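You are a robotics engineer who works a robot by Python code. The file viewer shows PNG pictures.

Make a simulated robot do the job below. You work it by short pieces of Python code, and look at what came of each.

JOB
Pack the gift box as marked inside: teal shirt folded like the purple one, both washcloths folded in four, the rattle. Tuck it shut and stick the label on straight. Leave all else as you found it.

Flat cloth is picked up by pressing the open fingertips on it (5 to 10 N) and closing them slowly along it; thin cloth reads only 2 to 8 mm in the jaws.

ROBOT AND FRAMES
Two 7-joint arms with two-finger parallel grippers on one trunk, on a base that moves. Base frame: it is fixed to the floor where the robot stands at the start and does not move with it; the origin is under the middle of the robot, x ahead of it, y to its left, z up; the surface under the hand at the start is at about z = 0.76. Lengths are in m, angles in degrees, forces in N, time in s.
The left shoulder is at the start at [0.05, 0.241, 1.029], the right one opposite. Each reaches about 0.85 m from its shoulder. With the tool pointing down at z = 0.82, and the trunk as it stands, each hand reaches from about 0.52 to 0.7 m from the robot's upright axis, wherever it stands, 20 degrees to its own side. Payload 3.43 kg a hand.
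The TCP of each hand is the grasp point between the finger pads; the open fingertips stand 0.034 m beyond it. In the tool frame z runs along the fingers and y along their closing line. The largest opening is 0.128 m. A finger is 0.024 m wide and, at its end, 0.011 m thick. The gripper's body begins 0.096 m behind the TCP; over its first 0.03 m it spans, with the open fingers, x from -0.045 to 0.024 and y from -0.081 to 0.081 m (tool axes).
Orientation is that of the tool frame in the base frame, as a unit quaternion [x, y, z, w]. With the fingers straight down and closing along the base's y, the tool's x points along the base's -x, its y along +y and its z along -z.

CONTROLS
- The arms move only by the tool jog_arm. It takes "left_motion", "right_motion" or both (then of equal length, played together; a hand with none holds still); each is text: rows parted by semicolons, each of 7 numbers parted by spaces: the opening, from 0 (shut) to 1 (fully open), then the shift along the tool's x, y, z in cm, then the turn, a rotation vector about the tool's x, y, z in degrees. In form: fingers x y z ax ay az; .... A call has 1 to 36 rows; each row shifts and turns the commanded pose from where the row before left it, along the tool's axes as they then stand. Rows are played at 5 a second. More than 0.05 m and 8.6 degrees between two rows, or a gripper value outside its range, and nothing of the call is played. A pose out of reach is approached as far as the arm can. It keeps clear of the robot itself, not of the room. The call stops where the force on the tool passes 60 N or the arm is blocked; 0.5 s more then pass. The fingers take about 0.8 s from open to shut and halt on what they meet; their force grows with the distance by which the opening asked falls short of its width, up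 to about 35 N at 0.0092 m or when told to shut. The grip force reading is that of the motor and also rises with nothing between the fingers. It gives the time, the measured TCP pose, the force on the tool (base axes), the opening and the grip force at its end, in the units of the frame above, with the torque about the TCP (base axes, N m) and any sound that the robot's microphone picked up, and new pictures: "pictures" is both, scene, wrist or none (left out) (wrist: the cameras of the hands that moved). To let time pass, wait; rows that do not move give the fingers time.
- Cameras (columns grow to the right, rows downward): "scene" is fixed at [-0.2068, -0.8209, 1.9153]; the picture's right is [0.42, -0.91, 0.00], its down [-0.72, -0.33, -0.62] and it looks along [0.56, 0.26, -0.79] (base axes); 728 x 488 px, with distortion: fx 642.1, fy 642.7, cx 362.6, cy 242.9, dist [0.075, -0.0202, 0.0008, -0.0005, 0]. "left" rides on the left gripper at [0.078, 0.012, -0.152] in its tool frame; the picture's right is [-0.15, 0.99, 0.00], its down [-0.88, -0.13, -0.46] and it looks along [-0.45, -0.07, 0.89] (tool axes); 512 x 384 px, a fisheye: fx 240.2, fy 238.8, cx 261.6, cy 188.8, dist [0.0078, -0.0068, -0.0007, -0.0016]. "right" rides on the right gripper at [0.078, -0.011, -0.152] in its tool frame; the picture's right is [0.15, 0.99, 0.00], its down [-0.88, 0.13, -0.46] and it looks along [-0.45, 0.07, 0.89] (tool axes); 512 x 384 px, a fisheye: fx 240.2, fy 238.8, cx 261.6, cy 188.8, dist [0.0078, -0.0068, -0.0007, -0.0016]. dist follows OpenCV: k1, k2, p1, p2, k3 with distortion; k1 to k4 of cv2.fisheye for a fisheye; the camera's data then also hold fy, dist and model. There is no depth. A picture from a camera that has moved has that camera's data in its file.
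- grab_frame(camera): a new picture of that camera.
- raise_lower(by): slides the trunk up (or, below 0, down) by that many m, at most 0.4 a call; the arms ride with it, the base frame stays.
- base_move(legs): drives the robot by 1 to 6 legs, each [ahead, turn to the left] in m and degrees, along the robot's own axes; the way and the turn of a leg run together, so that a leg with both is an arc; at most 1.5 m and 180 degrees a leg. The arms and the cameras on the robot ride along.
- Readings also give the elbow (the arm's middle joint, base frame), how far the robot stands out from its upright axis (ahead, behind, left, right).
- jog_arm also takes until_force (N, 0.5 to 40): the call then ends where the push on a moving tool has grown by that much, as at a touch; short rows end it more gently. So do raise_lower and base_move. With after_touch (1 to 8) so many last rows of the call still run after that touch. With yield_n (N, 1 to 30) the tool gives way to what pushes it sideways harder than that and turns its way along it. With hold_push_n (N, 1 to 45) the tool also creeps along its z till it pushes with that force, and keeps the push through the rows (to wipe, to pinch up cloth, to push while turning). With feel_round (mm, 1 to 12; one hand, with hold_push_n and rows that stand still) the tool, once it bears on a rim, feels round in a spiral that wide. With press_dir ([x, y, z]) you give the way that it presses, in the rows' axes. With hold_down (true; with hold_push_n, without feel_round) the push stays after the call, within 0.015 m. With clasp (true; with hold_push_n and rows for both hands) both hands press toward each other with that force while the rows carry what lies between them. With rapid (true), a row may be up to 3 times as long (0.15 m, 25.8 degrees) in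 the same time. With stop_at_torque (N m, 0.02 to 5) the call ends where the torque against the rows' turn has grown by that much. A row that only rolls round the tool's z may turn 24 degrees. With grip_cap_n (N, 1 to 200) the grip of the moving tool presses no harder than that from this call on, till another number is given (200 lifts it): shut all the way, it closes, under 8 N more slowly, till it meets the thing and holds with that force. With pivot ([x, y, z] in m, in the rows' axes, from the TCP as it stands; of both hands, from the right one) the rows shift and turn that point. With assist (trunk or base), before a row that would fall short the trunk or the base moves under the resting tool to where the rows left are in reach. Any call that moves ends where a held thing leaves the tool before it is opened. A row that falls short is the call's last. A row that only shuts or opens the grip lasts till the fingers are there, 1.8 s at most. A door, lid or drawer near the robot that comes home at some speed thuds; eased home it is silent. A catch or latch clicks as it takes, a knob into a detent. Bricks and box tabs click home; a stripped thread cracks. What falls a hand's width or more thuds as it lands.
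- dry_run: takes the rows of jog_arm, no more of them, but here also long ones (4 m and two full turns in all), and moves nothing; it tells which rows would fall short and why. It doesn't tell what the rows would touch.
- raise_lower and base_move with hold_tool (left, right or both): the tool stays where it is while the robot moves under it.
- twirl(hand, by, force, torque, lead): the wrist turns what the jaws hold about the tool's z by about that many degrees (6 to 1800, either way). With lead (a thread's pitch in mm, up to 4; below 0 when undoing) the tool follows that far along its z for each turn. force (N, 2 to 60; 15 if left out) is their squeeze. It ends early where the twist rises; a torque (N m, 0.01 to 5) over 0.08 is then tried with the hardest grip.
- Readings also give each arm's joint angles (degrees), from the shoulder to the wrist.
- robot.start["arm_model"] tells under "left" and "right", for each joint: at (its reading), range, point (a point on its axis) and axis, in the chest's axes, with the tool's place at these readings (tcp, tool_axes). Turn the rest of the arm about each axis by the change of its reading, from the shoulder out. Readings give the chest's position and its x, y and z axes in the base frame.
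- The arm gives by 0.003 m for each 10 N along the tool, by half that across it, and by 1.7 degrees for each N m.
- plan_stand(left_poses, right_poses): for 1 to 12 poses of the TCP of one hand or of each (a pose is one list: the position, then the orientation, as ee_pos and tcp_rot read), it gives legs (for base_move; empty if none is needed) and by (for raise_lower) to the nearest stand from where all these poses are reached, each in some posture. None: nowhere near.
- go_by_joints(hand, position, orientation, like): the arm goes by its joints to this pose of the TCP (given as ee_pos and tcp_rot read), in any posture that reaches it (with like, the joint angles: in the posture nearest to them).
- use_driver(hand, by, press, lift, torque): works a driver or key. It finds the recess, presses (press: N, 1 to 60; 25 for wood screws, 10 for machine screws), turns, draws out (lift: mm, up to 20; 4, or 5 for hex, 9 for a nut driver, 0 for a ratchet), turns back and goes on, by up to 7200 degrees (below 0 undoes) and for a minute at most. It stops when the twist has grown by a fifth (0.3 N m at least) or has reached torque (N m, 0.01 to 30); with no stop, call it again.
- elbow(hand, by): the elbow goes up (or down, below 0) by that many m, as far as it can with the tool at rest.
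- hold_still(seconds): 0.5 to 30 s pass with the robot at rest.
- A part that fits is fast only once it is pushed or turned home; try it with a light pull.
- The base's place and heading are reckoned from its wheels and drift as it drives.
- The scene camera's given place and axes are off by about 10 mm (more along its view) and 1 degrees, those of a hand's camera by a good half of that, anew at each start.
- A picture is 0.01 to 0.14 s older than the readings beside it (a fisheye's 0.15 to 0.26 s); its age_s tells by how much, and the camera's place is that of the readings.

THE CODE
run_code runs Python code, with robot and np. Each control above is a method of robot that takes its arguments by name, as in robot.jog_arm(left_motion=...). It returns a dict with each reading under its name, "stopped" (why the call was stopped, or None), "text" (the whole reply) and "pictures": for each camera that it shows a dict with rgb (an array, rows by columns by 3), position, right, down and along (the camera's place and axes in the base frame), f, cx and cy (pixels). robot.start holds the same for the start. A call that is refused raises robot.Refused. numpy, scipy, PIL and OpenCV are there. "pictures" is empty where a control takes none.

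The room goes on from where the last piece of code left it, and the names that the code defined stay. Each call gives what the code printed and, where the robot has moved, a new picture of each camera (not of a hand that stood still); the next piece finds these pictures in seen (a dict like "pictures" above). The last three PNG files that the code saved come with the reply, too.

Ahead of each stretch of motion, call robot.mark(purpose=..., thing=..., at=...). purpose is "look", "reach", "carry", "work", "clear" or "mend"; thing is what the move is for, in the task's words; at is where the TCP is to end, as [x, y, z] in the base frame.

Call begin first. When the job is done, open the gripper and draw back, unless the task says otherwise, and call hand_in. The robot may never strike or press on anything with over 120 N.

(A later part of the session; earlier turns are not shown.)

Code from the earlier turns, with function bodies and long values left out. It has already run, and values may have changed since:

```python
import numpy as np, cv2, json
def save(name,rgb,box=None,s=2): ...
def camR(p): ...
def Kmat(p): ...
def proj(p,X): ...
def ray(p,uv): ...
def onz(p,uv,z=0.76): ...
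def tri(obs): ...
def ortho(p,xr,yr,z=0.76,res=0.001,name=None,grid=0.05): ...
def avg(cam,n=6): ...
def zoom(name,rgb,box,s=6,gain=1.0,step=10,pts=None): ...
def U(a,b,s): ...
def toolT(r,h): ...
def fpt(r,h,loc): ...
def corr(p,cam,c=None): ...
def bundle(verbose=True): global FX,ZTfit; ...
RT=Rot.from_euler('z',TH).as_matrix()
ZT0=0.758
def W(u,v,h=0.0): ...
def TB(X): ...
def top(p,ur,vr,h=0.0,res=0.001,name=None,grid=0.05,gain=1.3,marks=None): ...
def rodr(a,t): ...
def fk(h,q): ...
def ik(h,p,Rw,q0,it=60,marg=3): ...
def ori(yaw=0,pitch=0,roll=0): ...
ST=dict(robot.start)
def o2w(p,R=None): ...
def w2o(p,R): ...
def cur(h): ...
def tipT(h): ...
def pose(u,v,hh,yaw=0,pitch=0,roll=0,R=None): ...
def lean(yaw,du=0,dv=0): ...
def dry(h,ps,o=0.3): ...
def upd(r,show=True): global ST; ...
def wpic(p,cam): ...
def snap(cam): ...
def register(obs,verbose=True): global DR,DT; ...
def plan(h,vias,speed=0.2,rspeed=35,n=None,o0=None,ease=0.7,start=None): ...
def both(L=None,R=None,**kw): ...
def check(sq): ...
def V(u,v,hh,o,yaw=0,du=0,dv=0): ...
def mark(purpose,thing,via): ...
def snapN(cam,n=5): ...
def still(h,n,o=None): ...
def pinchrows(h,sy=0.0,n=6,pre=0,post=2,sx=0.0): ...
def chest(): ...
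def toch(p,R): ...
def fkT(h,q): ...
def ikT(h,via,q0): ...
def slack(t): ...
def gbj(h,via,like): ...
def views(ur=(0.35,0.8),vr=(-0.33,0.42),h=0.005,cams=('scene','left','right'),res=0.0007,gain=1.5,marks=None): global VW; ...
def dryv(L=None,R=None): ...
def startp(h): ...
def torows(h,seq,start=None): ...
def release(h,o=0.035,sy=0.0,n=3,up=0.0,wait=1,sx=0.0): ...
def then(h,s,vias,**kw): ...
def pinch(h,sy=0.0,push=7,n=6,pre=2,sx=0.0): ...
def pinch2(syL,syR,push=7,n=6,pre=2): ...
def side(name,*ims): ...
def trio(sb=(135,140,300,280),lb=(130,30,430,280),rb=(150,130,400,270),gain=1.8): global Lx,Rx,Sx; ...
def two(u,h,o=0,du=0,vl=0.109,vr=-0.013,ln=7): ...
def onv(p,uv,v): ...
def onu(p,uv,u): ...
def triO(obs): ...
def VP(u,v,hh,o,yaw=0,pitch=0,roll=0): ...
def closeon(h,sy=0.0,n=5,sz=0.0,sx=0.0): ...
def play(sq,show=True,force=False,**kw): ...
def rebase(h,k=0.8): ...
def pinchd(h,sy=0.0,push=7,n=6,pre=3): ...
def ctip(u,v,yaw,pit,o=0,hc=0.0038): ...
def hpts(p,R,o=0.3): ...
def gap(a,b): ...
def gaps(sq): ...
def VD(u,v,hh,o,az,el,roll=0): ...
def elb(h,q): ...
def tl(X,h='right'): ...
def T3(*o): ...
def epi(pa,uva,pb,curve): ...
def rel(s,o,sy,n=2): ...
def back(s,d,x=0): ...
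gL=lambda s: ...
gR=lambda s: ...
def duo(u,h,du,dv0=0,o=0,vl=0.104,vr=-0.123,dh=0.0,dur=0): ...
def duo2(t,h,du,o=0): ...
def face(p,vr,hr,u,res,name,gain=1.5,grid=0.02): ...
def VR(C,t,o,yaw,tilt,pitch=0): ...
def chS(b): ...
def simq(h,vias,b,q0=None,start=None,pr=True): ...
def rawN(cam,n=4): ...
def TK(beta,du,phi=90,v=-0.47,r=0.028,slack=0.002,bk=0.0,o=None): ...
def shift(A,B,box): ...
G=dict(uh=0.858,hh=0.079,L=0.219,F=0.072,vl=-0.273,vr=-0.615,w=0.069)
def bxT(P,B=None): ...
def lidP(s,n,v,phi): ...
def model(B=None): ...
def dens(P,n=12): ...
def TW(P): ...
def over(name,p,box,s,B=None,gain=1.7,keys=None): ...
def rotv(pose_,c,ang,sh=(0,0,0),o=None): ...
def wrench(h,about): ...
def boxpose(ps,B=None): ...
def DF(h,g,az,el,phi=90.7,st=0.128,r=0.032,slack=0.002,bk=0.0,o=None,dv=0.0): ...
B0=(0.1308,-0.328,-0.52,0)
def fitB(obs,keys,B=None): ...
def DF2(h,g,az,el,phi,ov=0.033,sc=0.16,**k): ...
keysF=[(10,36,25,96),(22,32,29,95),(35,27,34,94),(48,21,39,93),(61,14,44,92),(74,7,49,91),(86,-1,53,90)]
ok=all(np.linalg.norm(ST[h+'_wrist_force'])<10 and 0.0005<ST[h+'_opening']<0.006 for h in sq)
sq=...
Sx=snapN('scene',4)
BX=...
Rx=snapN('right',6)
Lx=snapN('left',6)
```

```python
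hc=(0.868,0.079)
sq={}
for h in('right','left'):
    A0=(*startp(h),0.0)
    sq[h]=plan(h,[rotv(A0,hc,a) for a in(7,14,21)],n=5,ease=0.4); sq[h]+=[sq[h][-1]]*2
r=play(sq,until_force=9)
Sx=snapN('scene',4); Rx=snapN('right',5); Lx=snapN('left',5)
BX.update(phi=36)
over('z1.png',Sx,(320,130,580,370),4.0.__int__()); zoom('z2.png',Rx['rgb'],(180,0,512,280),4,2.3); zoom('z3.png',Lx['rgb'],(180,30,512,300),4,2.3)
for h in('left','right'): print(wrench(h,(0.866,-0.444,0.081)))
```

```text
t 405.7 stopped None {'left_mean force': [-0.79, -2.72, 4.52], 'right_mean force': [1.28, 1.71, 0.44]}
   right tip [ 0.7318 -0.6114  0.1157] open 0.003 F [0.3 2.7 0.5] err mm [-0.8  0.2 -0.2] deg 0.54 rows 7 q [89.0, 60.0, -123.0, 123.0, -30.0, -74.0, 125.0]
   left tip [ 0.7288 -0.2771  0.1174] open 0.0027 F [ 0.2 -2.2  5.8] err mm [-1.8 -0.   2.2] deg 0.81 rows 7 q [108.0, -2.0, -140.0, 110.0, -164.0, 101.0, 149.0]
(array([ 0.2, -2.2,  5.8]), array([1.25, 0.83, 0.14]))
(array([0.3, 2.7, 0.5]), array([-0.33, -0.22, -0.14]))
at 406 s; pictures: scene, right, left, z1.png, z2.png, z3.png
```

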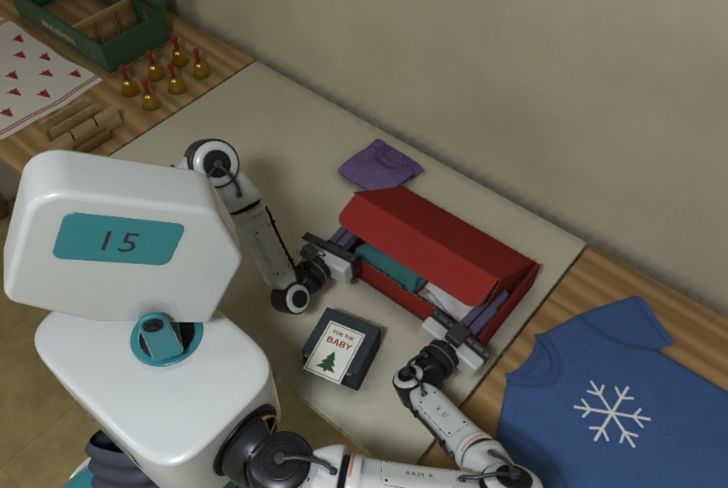

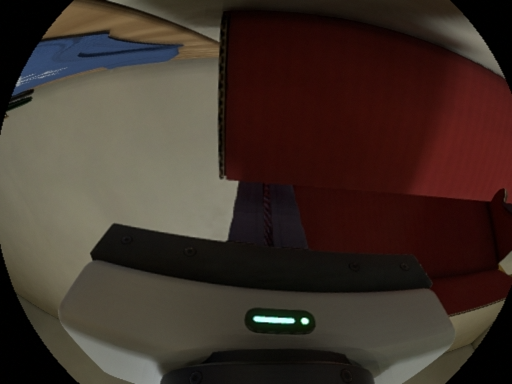

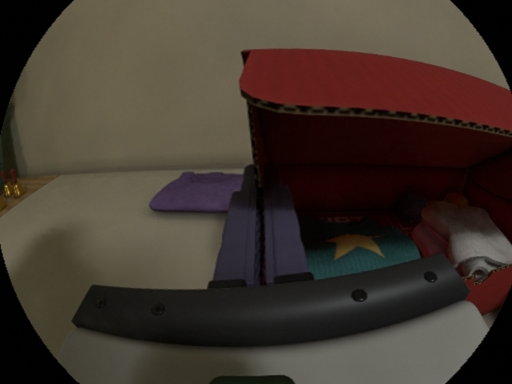

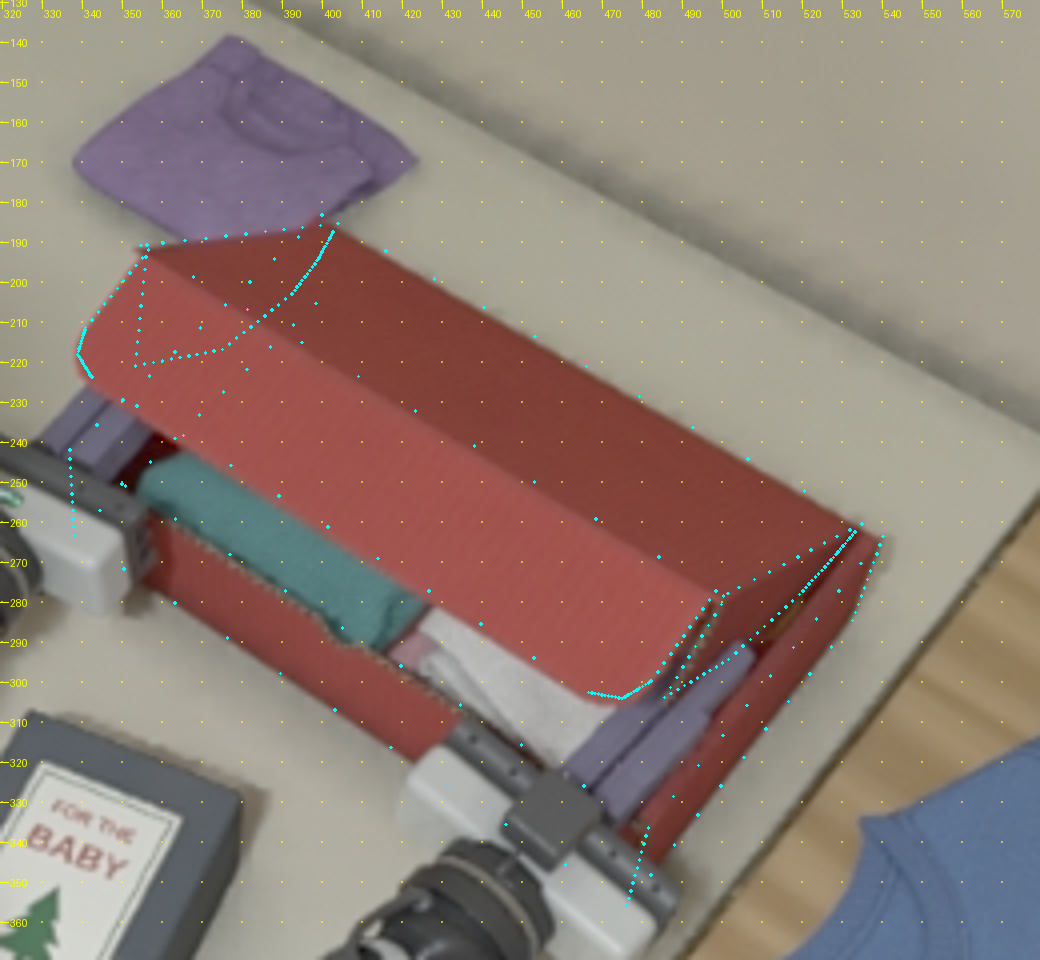

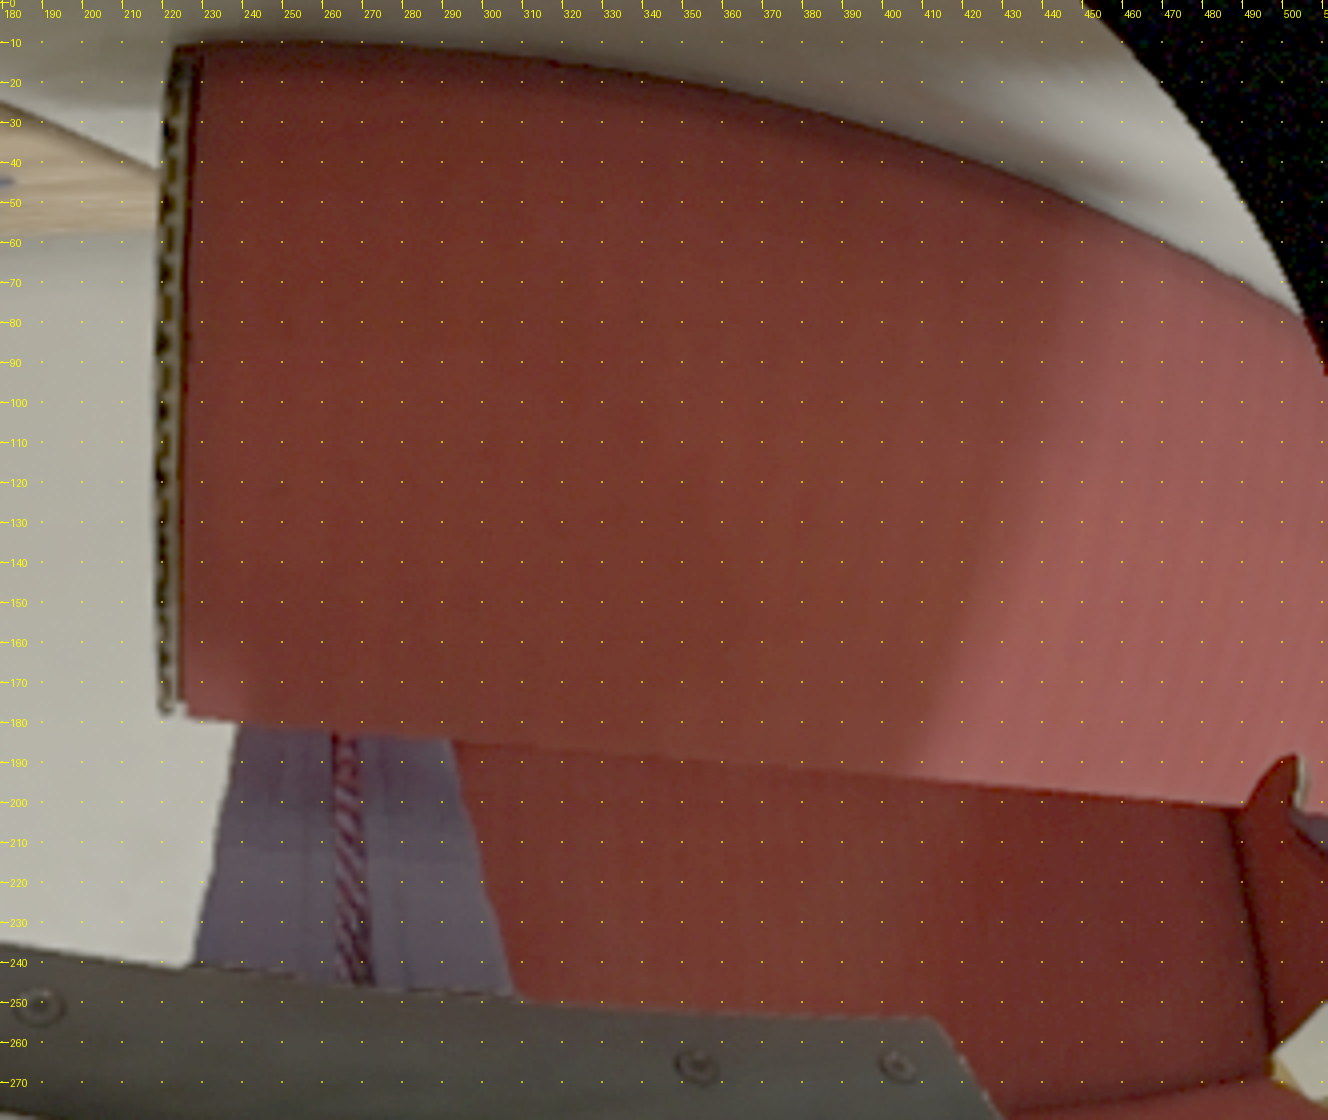

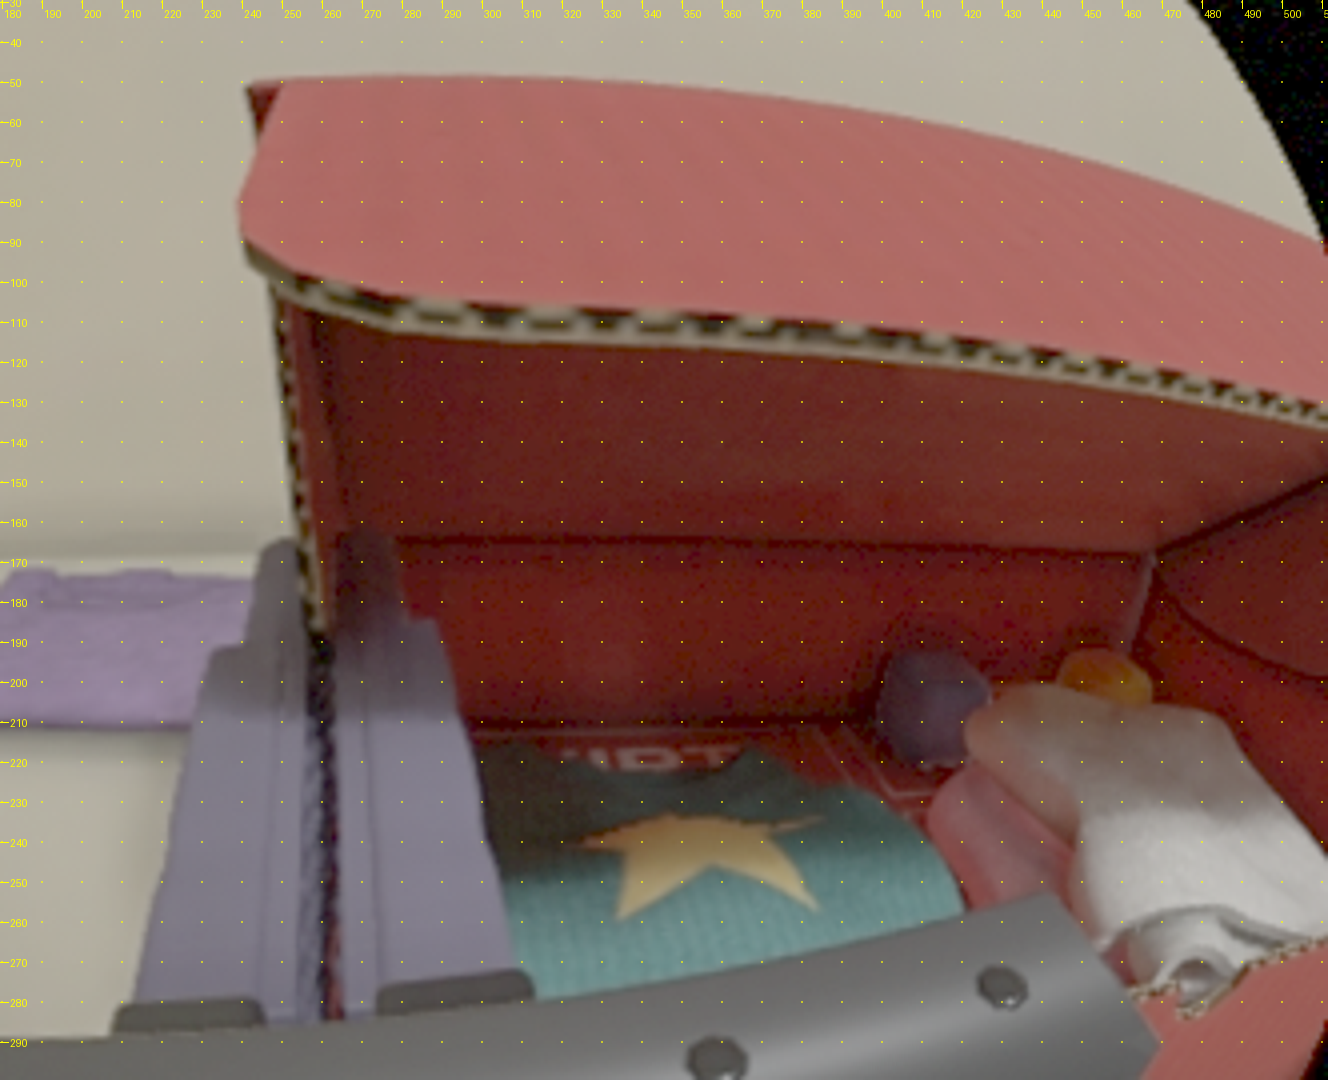

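```python
BX=fitB([(Sx,'rim',3,(541,264)),(Sx,'lid',2,(499.5,279)),(Sx,'lid',1,(353.5,191.7)),(Sx,'base',(1,2),(390,298)),(Sx,'base',(1,2),(415,315.3)),(Sx,'base',(2,3),(510,312.5)),(Sx,'tuck',(3,4),(400,262.5)),(Sx,'tuck',(3,4),(440,287))],['phi','x','y','th','beta'])
def CRP(beta,phi,v=-0.445,r1=0.04,r2=0.04,yaw=90,slack=0.0,bk=0.0,t=0.003):
    "fingertips on the outer faces of tuck flap (r1) and lid (r2)"
    ph=np.radians(phi); C=np.array([G['uh'],G['hh']])+G['L']*np.array([-np.cos(ph),np.sin(ph)])
    a=np.radians(180-phi+beta); f=np.array([np.cos(a),np.sin(a)]); n1=np.array([f[1],-f[0]])
    l=np.array([np.cos(ph),-np.sin(ph)]); n2=np.array([np.sin(ph),np.cos(ph)])
    P1=C+r1*f+t*n1; P2=C+r2*l+t*n2; c=P2-P1; o=np.linalg.norm(c); c/=o; d=np.array([c[1],-c[0]]); M=(P1+P2)/2-bk*d
    return boxpose(V(M[0],v,M[1],o+slack,yaw,np.degrees(np.arctan2(d[0],-d[1]))))
ph=BX['phi']
cr=lambda y,v:[CRP(55,ph,v,yaw=y,bk=0.03),CRP(55,ph,v,yaw=y),CRP(106,ph,v,yaw=y),CRP(106,13,v,yaw=y)]
print([round(x[2]*0.128,4) for x in cr(90,-0.45)])
print('R crimps'); simq('right',[VD(0.675,-0.617,0.117,0,-5,2,180),VD(0.655,-0.665,0.135,0,5,12,175),VD(0.635,-0.66,0.21,0,10,40,145),V(0.65,-0.56,0.25,0,95,15)]+cr(90,-0.47),B0)
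simq('left',[VD(0.67,-0.28,0.117,0,5,2,0),VD(0.65,-0.225,0.125,0,-8,12,0)],B0)
for y in(90,270):
    print('L crimps',y); simq('left',[VD(0.672,-0.28,0.118,0,5,2,0),VD(0.655,-0.225,0.135,0,-8,15,0),VD(0.635,-0.23,0.21,0,-10,40,35 if y==90 else -35),V(0.65,-0.33,0.25,0,y,15)]+cr(y,-0.42),B0)
```

```text
{'phi': 35.5003, 'x': 0.0083, 'y': -0.0017, 'th': 0.2803, 'beta': 54.8735} [-1.  -0.4  0.1  0.3  0.7 -0.  -0.2  0.2 -0.2  0.4 -0.4]
[np.float64(0.0737), np.float64(0.0737), np.float64(0.0529), np.float64(0.0529)]
R crimps
right [ 0.675 -0.617  0.117] [  91   66 -126  135  -29  -79  114] e 0.0 elbow [ 0.32 -0.85  0.26] wrist [ 0.41 -0.59  0.13]
right [ 0.655 -0.665  0.135] [ 107   95 -125  138   -9  -39   87] e 0.0002 elbow [ 0.17 -0.88  0.25] wrist [ 0.39 -0.69  0.19]
right [ 0.635 -0.66   0.21 ] [117  86 -92 127  79 -66   0] e 0.0002 elbow [ 0.21 -0.88  0.28] wrist [ 0.43 -0.7   0.38]
right [ 0.65 -0.56  0.25] [ 123   41  -92   87  103 -100  -49] e 0.0 elbow [ 0.39 -0.76  0.4 ] wrist [ 0.58 -0.56  0.51]
right [ 0.691 -0.472  0.222] [ 117    3 -112   29  124 -112  -66] e 0.0002 elbow [ 0.46 -0.57  0.4 ] wrist [ 0.73 -0.47  0.49]
right [ 0.687 -0.472  0.192] [ 117    8 -112   40  124 -107  -61] e 0.0001 elbow [ 0.46 -0.6   0.4 ] wrist [ 0.72 -0.47  0.46]
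right [ 0.698 -0.472  0.179] [ 128   26 -115   84  110  -77  -39] e 0.0001 elbow [ 0.41 -0.69  0.44] wrist [ 0.62 -0.47  0.44]
right [ 0.673 -0.472  0.107] [ 131   32 -127  120   70  -58    2] e 0.0002 elbow [ 0.39 -0.72  0.44] wrist [ 0.5  -0.47  0.31]
left [ 0.67  -0.28   0.117] [ 109   -4 -135  120 -157  110  145] e 0.0 elbow [ 0.48 -0.13  0.36] wrist [ 0.4  -0.3   0.13]
left [ 0.65  -0.225  0.125] [ 128    9 -144  140 -161   89  149] e 0.017 elbow [ 0.43 -0.05  0.45] wrist [ 0.39 -0.21  0.19]
L crimps 90
left [ 0.672 -0.28   0.118] [ 110   -4 -135  120 -157  109  145] e 0.0 elbow [ 0.48 -0.12  0.36] wrist [ 0.4  -0.3   0.13]
left [ 0.655 -0.225  0.135] [ 132   13 -144  140 -161   81  146] e 0.0089 elbow [ 0.42 -0.03  0.46] wrist [ 0.4  -0.2   0.21]
left [ 0.635 -0.23   0.21 ] [ 166   18 -144  130 -101   33   64] e 0.0014 elbow [ 0.27 -0.    0.55] wrist [ 0.43 -0.19  0.38]
left [ 0.65 -0.33  0.25] [ 139    2 -119   69  -48   81  -35] e 0.0003 elbow [ 0.39 -0.1   0.5 ] wrist [ 0.58 -0.33  0.51]
left [ 0.691 -0.422  0.222] [113 -20 -90  17 -70 106 -48] e 0.0515 elbow [ 0.44 -0.21  0.38] wrist [ 0.67 -0.38  0.48]
left [ 0.687 -0.422  0.192] [110 -20 -90  18 -72 105 -47] e 0.0483 elbow [ 0.45 -0.21  0.37] wrist [ 0.68 -0.39  0.45]
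left [ 0.698 -0.422  0.179] [113 -12 -93  48 -84  91 -30] e 0.0266 elbow [ 0.46 -0.17  0.38] wrist [ 0.62 -0.42  0.44]
left [ 0.673 -0.422  0.107] [ 114   -4 -106   89 -106   76    8] e 0.0001 elbow [ 0.47 -0.13  0.39] wrist [ 0.5  -0.42  0.31]
L crimps 270
left [ 0.672 -0.28   0.118] [ 110   -4 -135  120 -157  109  145] e 0.0 elbow [ 0.48 -0.12  0.36] wrist [ 0.4  -0.3   0.13]
left [ 0.655 -0.225  0.135] [ 132   13 -144  140 -161   81  146] e 0.0089 elbow [ 0.42 -0.03  0.46] wrist [ 0.4  -0.2   0.21]
left [ 0.635 -0.23   0.21 ] [ 154   31 -131  130 -104   50  129] e 0.0001 elbow [0.32 0.06 0.51] wrist [ 0.43 -0.19  0.38]
left [ 0.65 -0.33  0.25] [ 139    2 -119   69  -48   81  145] e 0.0 elbow [ 0.39 -0.09  0.49] wrist [ 0.58 -0.33  0.51]
left [ 0.691 -0.422  0.222] [113 -20 -90  17 -70 106 132] e 0.0515 elbow [ 0.44 -0.21  0.38] wrist [ 0.67 -0.38  0.48]
left [ 0.687 -0.422  0.192] [110 -20 -90  18 -72 105 133] e 0.0484 elbow [ 0.45 -0.21  0.37] wrist [ 0.68 -0.39  0.45]
left [ 0.698 -0.422  0.179] [113 -12 -93  48 -84  91 150] e 0.0267 elbow [ 0.46 -0.17  0.38] wrist [ 0.62 -0.42  0.44]
left [ 0.673 -0.422  0.107] [  80   -5  -71   89 -143  105  169] e 0.0003 elbow [ 0.49 -0.14  0.22] wrist [ 0.5  -0.42  0.31]
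at 406 s; pictures: none, as the robot has not moved
```

```python
from scipy.spatial import cKDTree
from matplotlib.path import Path as _P
```

```text
Traceback (most recent call last):
  File "code153", line 2, in <module>
    from matplotlib.path import Path as _P
ModuleNotFoundError: No module named 'matplotlib'
at 406 s; pictures: none, as the robot has not moved
```

```python
from scipy.spatial import cKDTree
def fill(P,step=0.004):
    P=np.array(P); c=P.mean(0); out=[]
    for i in range(len(P)):
        a,b=P[i],P[(i+1)%len(P)]; n=int(max(np.linalg.norm(a-c),np.linalg.norm(b-c),np.linalg.norm(a-b))/step)+2
        s,t=np.meshgrid(np.linspace(0,1,n),np.linspace(0,1,n)); m=s+t<=1.0001
        out.append(c+s[m][:,None]*(a-c)+t[m][:,None]*(b-c))
    return np.vstack(out)
def boxpts(B=None):
    M=model(B); d={k:fill(M[k]) for k in('lid','tuck','gl','gr')}
    d['walls']=np.vstack([fill([M['rim'][i],M['rim'][i+1],M['base'][i+1],M['base'][i]]) for i in range(3)])
    e=np.array([np.cos(np.radians(14.8)),np.sin(np.radians(14.8))]); n_=np.array([-e[1],e[0]]); c0=np.array([0.525,-0.409])
    d['disp']=fill([[*(c0+a*e+b*n_),0.072] for a,b in[(0,0.058),(0,-0.058),(-0.115,-0.058),(-0.115,0.058)]])
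    return {k:cKDTree(TW(v)) for k,v in d.items()}
def handpts(ps,h):
    p,R,o=ps; o*=0.128; P=[]
    for z in np.linspace(0,0.13,27):
        th=0.011 if z<0.03 else 0.018+0.007*(z-0.03)/0.1
        for sg in(1,-1):
            for x in(-0.012,0,0.012):
                for y in(0,th): P.append([x,sg*(o/2+y),0.034-z])
    for z in(0.13,0.16,0.19):
        for y in np.linspace(-0.083,0.083,15):
            for x in(-0.026,0.026): P.append([x,y,0.034-z])
        for y in(-0.02,0,0.02): P.append([-0.046,y,0.034-z])
    for z in(0.21,0.24,0.27,0.3):
        for a in np.linspace(0,6.28,12): P.append([0.042*np.cos(a),0.042*np.sin(a),0.034-z])
    for dx in(-0.017,0.022):
        for dy in(-0.018,0.018):
            for dz in(-0.03,0.005): P.append([0.078+dx,(0.012 if h=='left' else -0.011)+dy,-0.152+dz])
    return p+np.array(P)@R.T
def clr(h,s,B=None,T=None):
    T=T or boxpts(B)
    for k,t in T.items(): print(k,[int(1000*t.query(handpts(ps,h))[0].min()) for ps in s])
    print('table',[int(1000*(handpts(ps,h)[:,2].min()-ZT0)) for ps in s])
def CRQ(beta,phi,du,o,v=-0.47,r1=0.04,bk=0.0,t=0.003):
    "lower fingertip on the tuck flap's outer face; given lean and opening"
    ph=np.radians(phi); C=np.array([G['uh'],G['hh']])+G['L']*np.array([-np.cos(ph),np.sin(ph)])
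    a=np.radians(180-phi+beta); f=np.array([np.cos(a),np.sin(a)]); n1=np.array([f[1],-f[0]]); A=np.radians(du)
    M=C+r1*f+t*n1+o/2*np.array([np.cos(A),np.sin(A)])-bk*np.array([np.sin(A),-np.cos(A)])
    return boxpose(V(M[0],v,M[1],o,90,du))
p,R=startp('right'); ysg=-np.sign(R[:,1]@(RT@[0,1,0]))
s=rel([(p,R,0.003/0.128)],0.024,0.002*ysg,2)[1:-1]
pre=CRQ(55,ph,7,0.068,bk=0.018)
s=then('right',s,[VD(0.675,-0.619,0.117,0.024,-5,2,180),VD(0.652,-0.672,0.135,0.032,5,12,175),VD(0.635,-0.675,0.215,0.048,10,40,145),V(0.655,-0.58,0.255,0.064,95,16),pre],speed=0.17,rspeed=40)
sR=s; print(len(s),gaps({'right':s}),check({'right':s})); clr('right',s)
```

```text
25 0.13 every row is in reach
lid [38, 37, 37, 46, 64, 76, 78, 75, 69, 65, 64, 66, 70, 73, 74, 67, 62, 59, 57, 57, 55, 48, 38, 30, 28]
tuck [28, 29, 29, 38, 53, 49, 48, 44, 37, 31, 28, 31, 37, 41, 44, 46, 48, 51, 54, 57, 55, 48, 38, 26, 20]
gl [247, 248, 248, 250, 263, 290, 339, 355, 360, 361, 363, 365, 368, 368, 364, 358, 350, 340, 329, 312, 291, 265, 233, 199, 187]
gr [4, 9, 9, 9, 4, 9, 35, 44, 48, 54, 61, 68, 74, 78, 78, 72, 66, 64, 62, 62, 68, 77, 97, 124, 135]
walls [22, 23, 23, 23, 25, 30, 39, 51, 64, 80, 97, 111, 122, 130, 137, 144, 150, 156, 162, 166, 167, 162, 152, 140, 135]
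disp [55, 56, 56, 51, 47, 66, 118, 145, 162, 180, 201, 221, 236, 237, 235, 233, 230, 226, 222, 217, 212, 199, 184, 174, 171]
table [10, 10, 10, 12, 19, 34, 61, 90, 123, 154, 170, 183, 192, 200, 207, 215, 223, 230, 236, 240, 242, 239, 229, 218, 213]
at 406 s; pictures: scene
```

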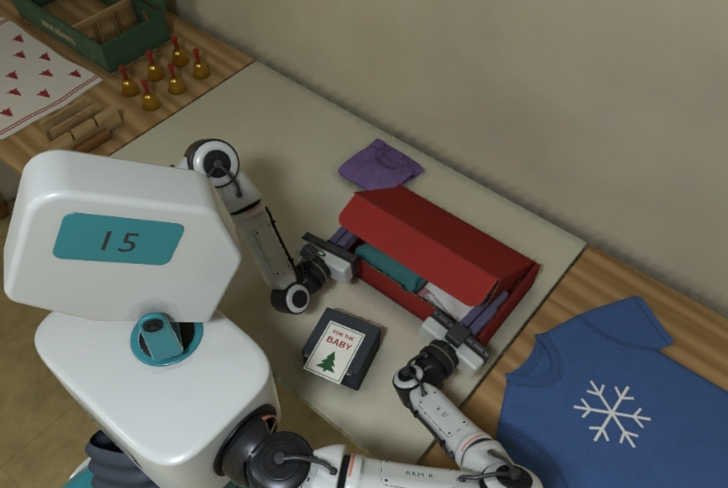

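```python
mark('reach','gift box tuck flap',CRQ(55,ph,7,0.068))
r=play({'right':sR})
print(wrench('left',(0.866,-0.444,0.081)),tipT('left'),ST['left_opening'])
Sx=snapN('scene',4); Rx=snapN('right',4); Lx=snapN('left',4)
over('z1.png',Sx,(320,130,580,370),4); over('z2.png',Rx,(130,0,430,280),4); zoom('z3.png',Lx['rgb'],(180,30,512,300),3,2.3)
```

```text
t 412.0 stopped None {}
   right tip [ 0.6823 -0.4715  0.2166] open 0.0668 F [ 0.1 -0.2  0.4] err mm [ 0.7  0.7 -2.4] deg 0.46 rows 25 q [113.0, 22.0, -86.0, 67.0, 100.0, -105.0, -43.0]
(array([ 0. , -1.6,  3.4]), array([0.75, 0.29, 0.13])) [ 0.72889136 -0.27611746  0.11666865] 0.0027
at 412 s; pictures: scene, right, z1.png, z2.png, z3.png
```

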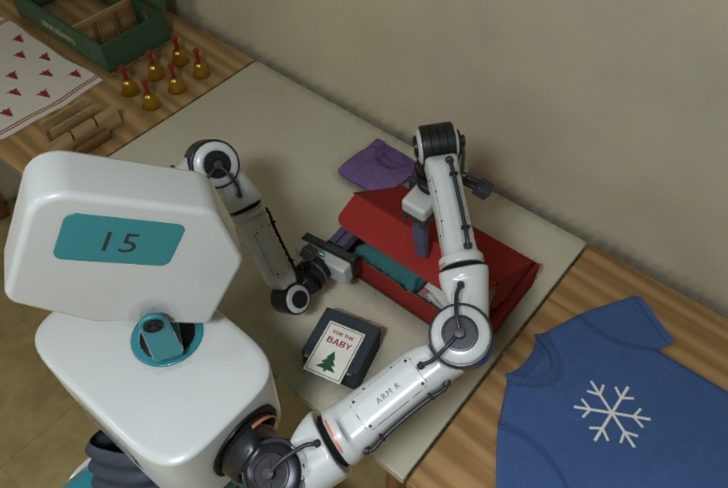

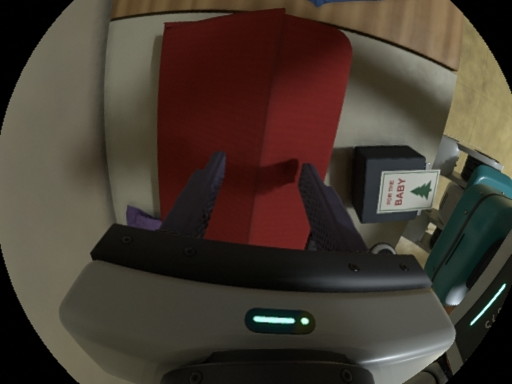

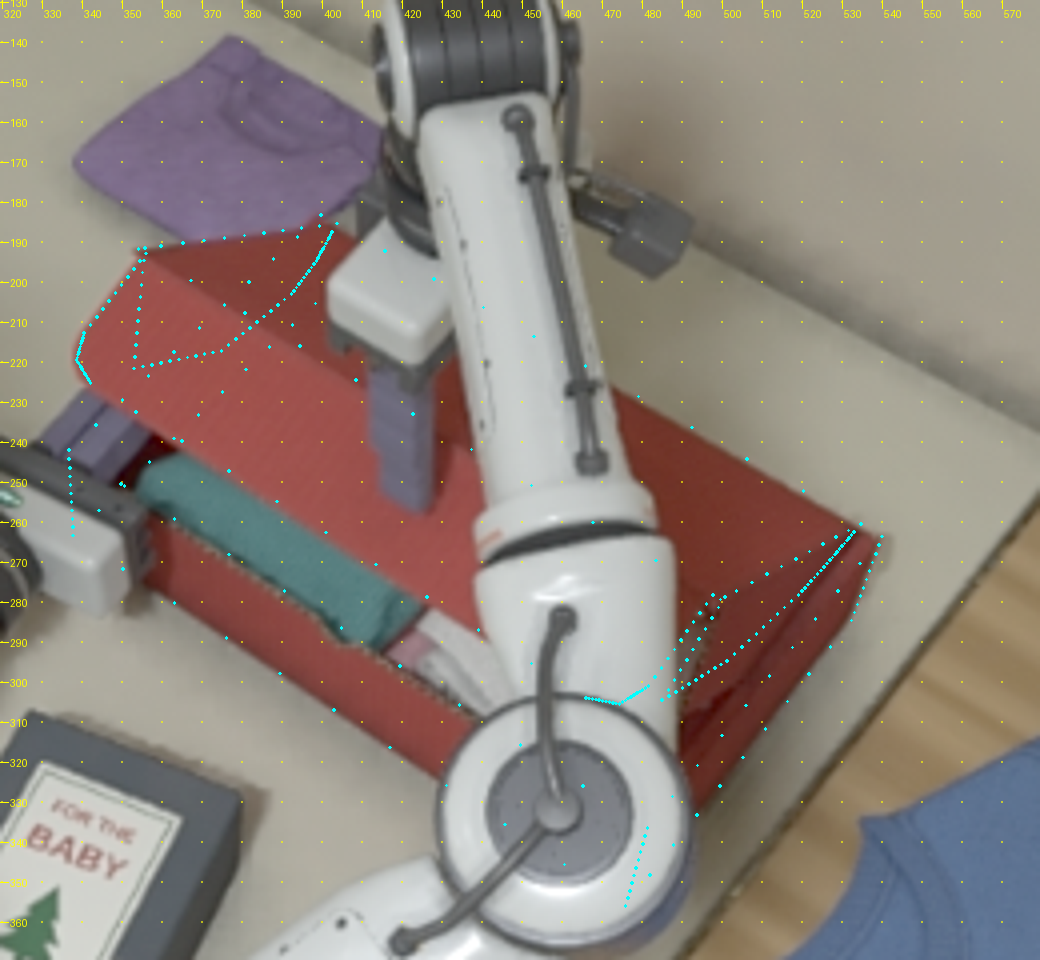

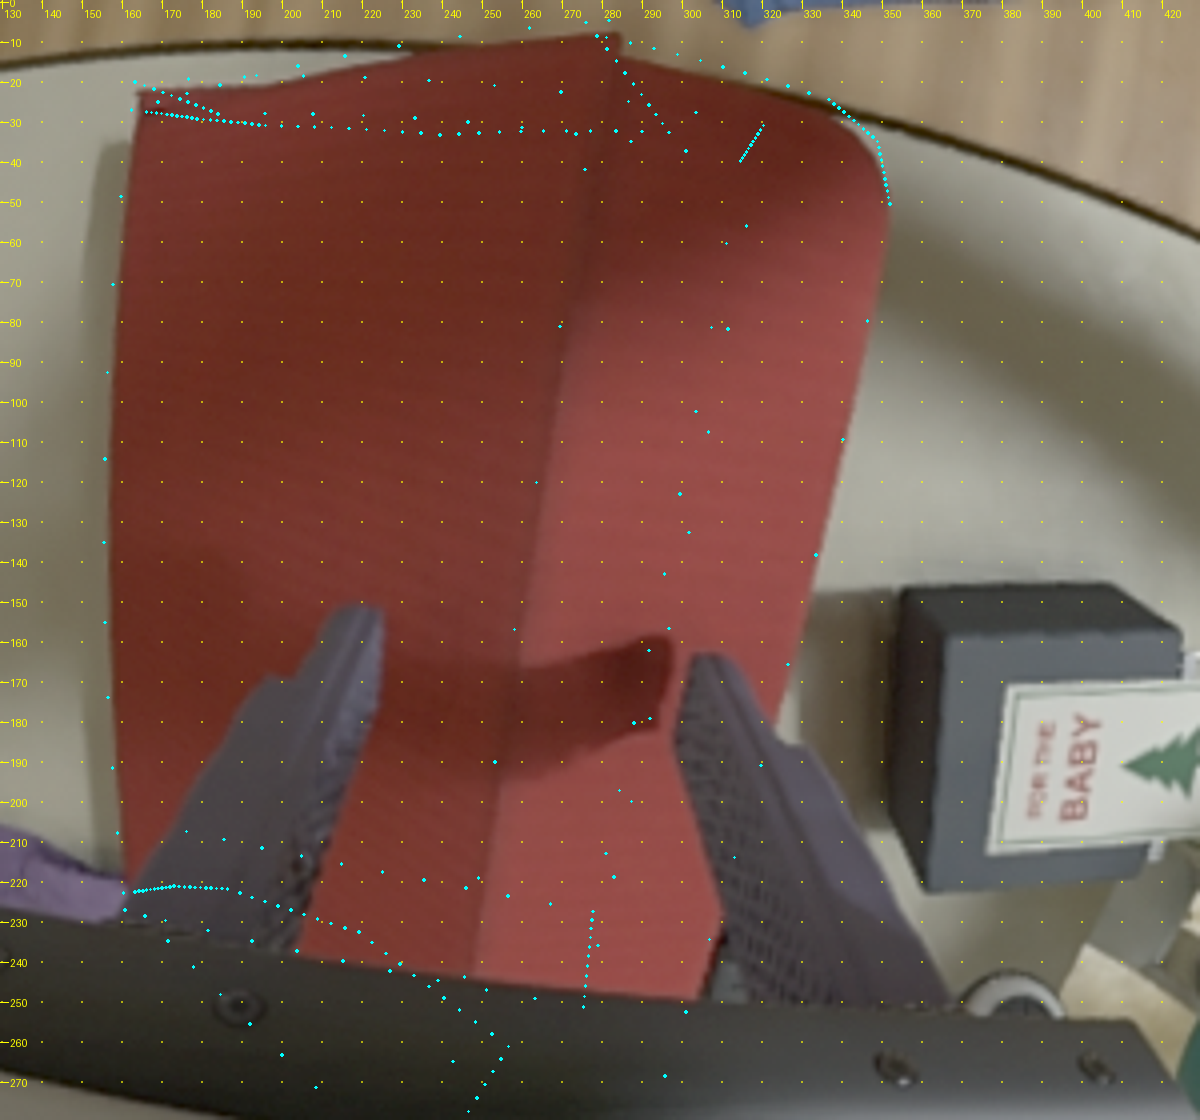

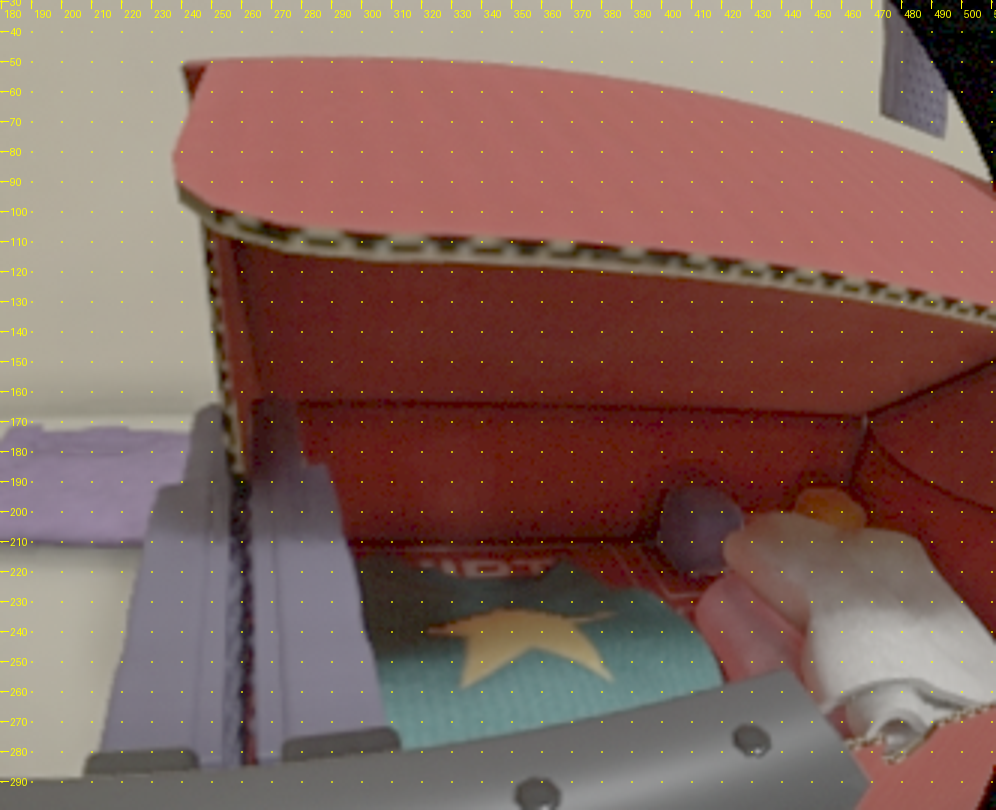

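```python
vv=-0.455; K=dict(v=vv,r1=0.04,r2=0.035,t=0.003)
vias=[CRQ(55,ph,4,0.069,v=vv,bk=0.001),CRQ(64,ph,3,0.0675,v=vv)]+[CRP(b,ph,**K) for b in(74,85,96,107)]
print([(round(x[2]*0.128,4),TB(x[0]+0.034*x[1][:,2]).round(3).tolist()) for x in vias])
s=plan('right',vias[:1],n=3,ease=0.3)
for v_ in vias[1:]: s=then('right',s,[v_],n=2,ease=0)
s+=[s[-1]]*2
mark('work','gift box tuck flap',vias[-1])
r=play({'right':s},grip_cap_n=20)
print(wrench('left',(0.866,-0.444,0.081)),wrench('right',(0.866,-0.444,0.081)),tipT('left'),ST['left_opening'],ST['right_grasp_force'])
Sx=snapN('scene',4); Rx=snapN('right',4); Lx=snapN('left',4)
BX.update(beta=107,gr=91)
over('z1.png',Sx,(320,130,580,370),4); over('z2.png',Rx,(130,0,430,280),4,keys=['tuck','lid','rim']); over('z3.png',Lx,(180,30,512,300),3,gain=2.3,keys=['tuck','rim'])
```

```text
[(0.069, [[0.685, -0.457, 0.2]]), (0.0675, [[0.686, -0.457, 0.193]]), (np.float64(0.0636), [[0.687, -0.457, 0.187]]), (np.float64(0.0594), [[0.69, -0.457, 0.184]]), (np.float64(0.0548), [[0.693, -0.457, 0.182]]), (np.float64(0.0496), [[0.696, -0.457, 0.18]])]
t 415.1 stopped None {'left_mean force': [2.87, -0.17, -0.12], 'right_mean force': [-4.03, -0.18, 5.38]}
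   right tip [ 0.6943 -0.458   0.1837] open 0.0499 F [-4.3 -1.2  5.9] err mm [-1.9 -0.9  3.6] deg 0.2 rows 15 q [111.0, 30.0, -88.0, 90.0, 89.0, -91.0, -30.0]
(array([ 3.2,  0.6, -0.4]), array([ 0.15, -0.19, -0.45])) (array([-4.3, -1.2,  5.9]), array([0.03, 0.7 , 0.2 ])) [ 0.73049408 -0.27514381  0.11433715] 0.0027 0.7
at 415 s; pictures: scene, right, left, z1.png, z2.png, z3.png
```

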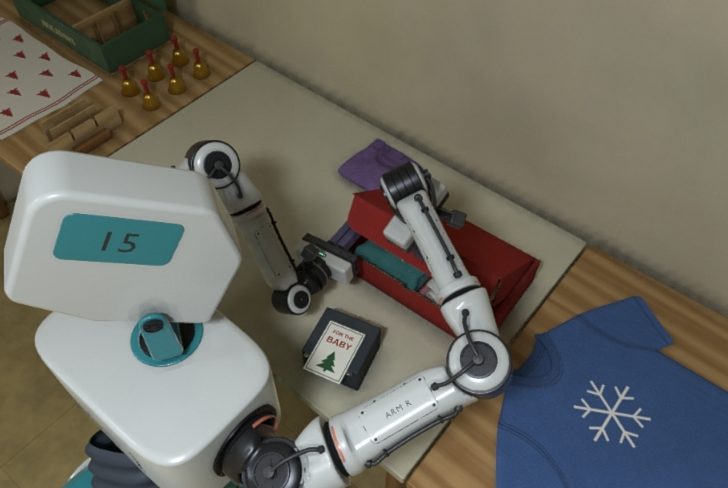

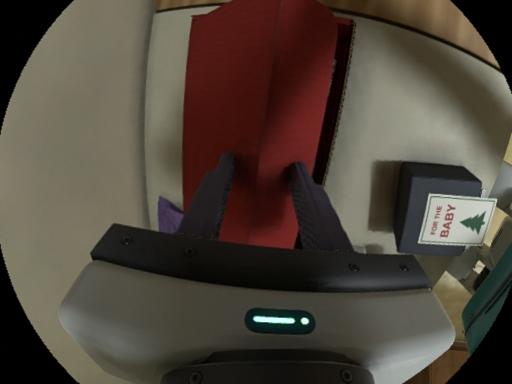

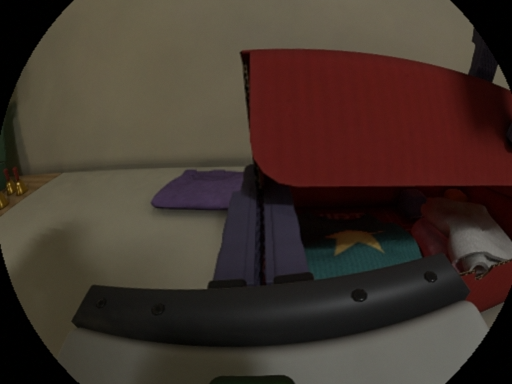

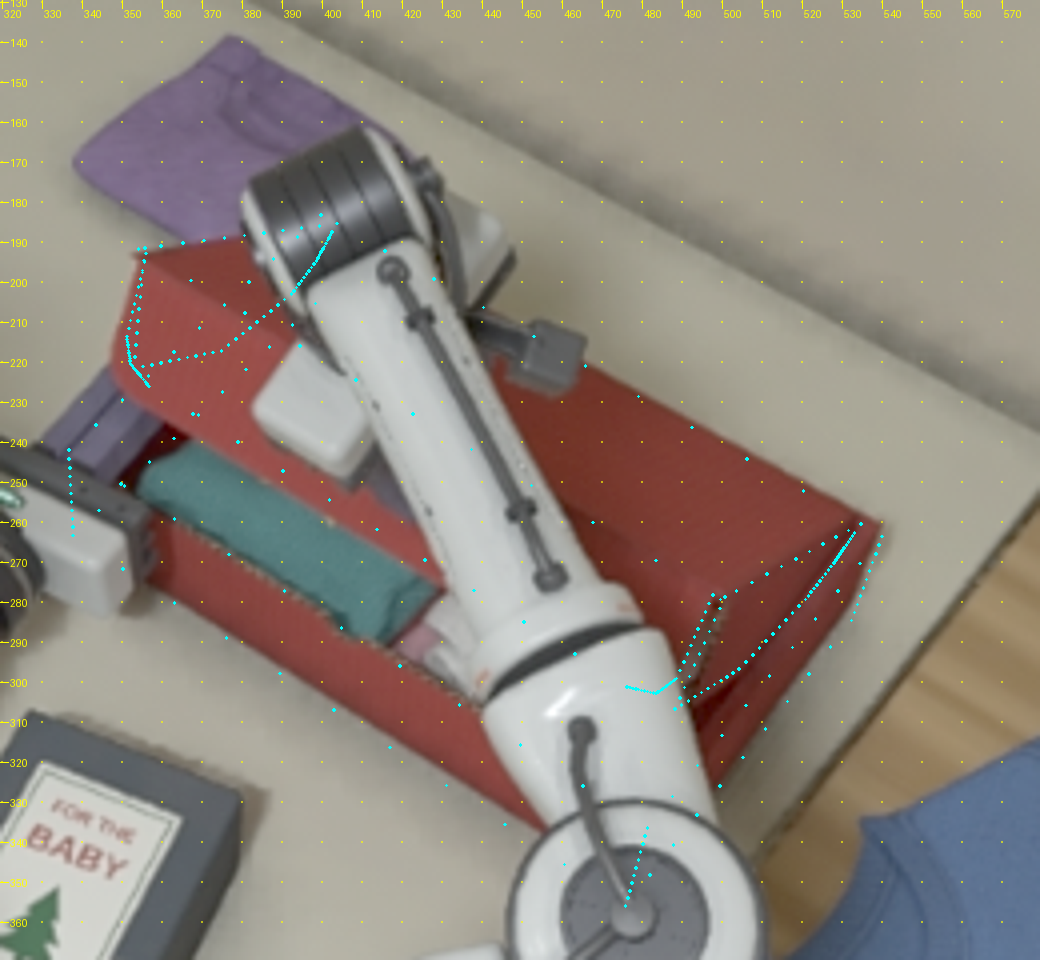

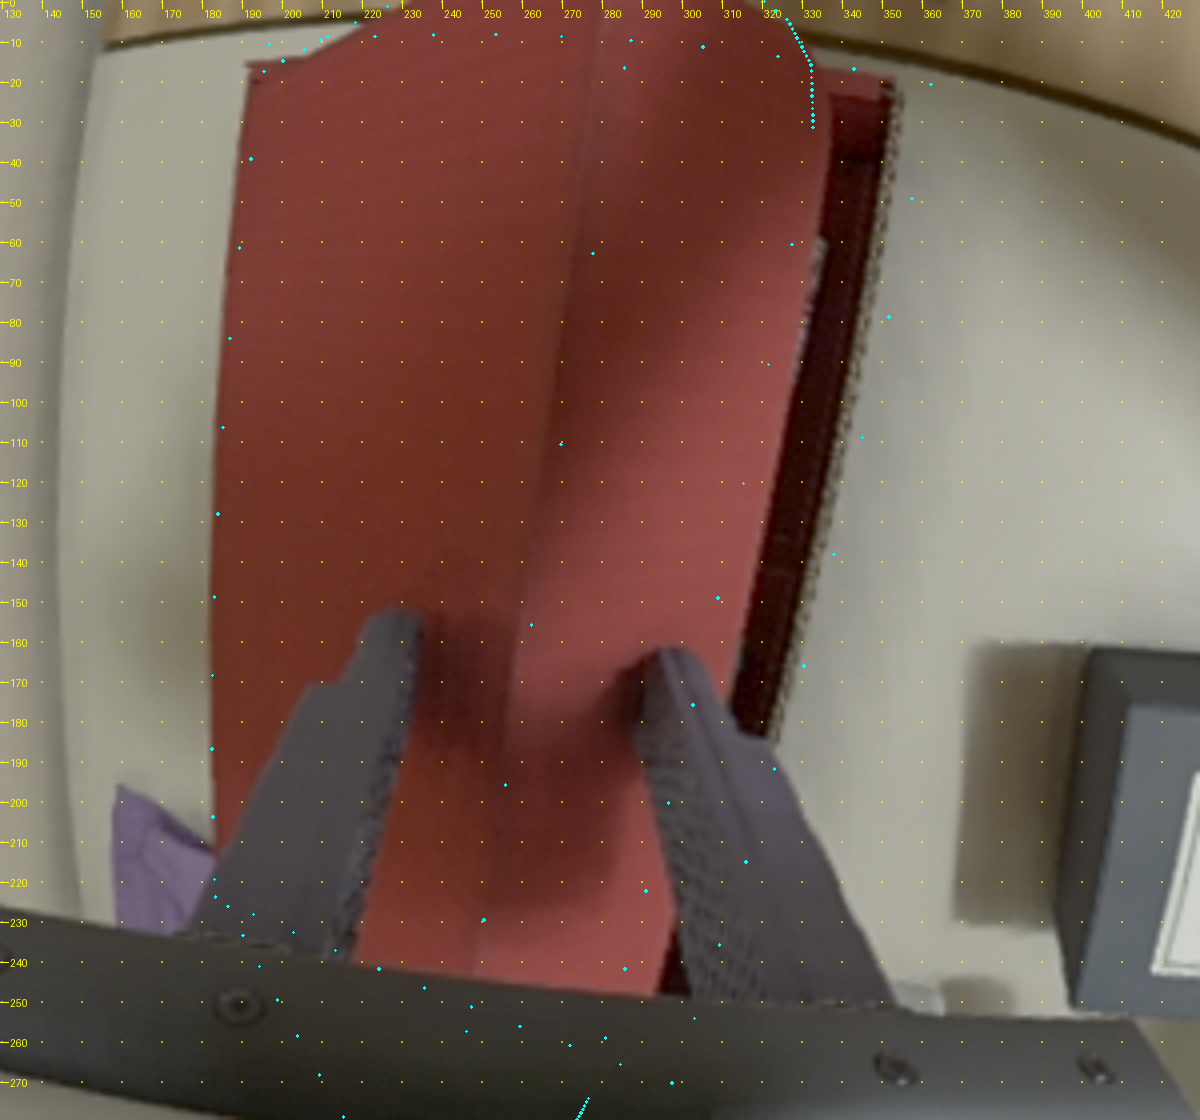

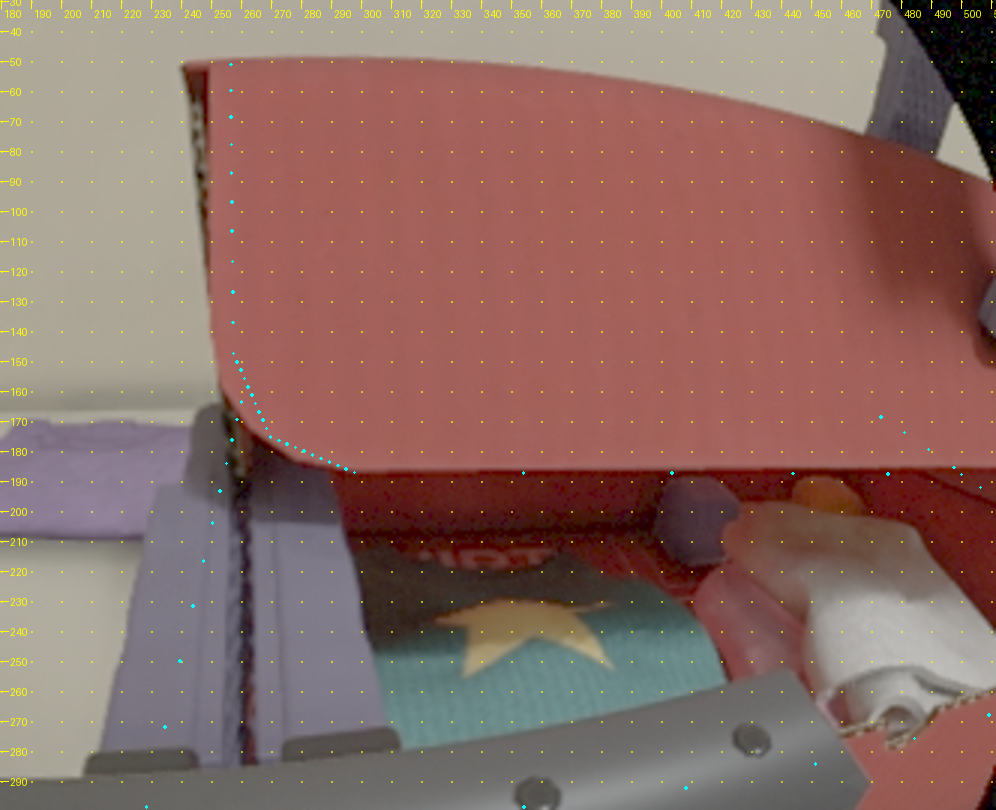

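```python
Sx=snapN('scene',8)
zoom('z1.png',Sx['rgb'],(470,240,560,350),10,2.0,step=5)
zoom('z2.png',Sx['rgb'],(335,175,465,345),7,2.0,step=5)
```

```text
at 415 s; pictures: z1.png, z2.png
```

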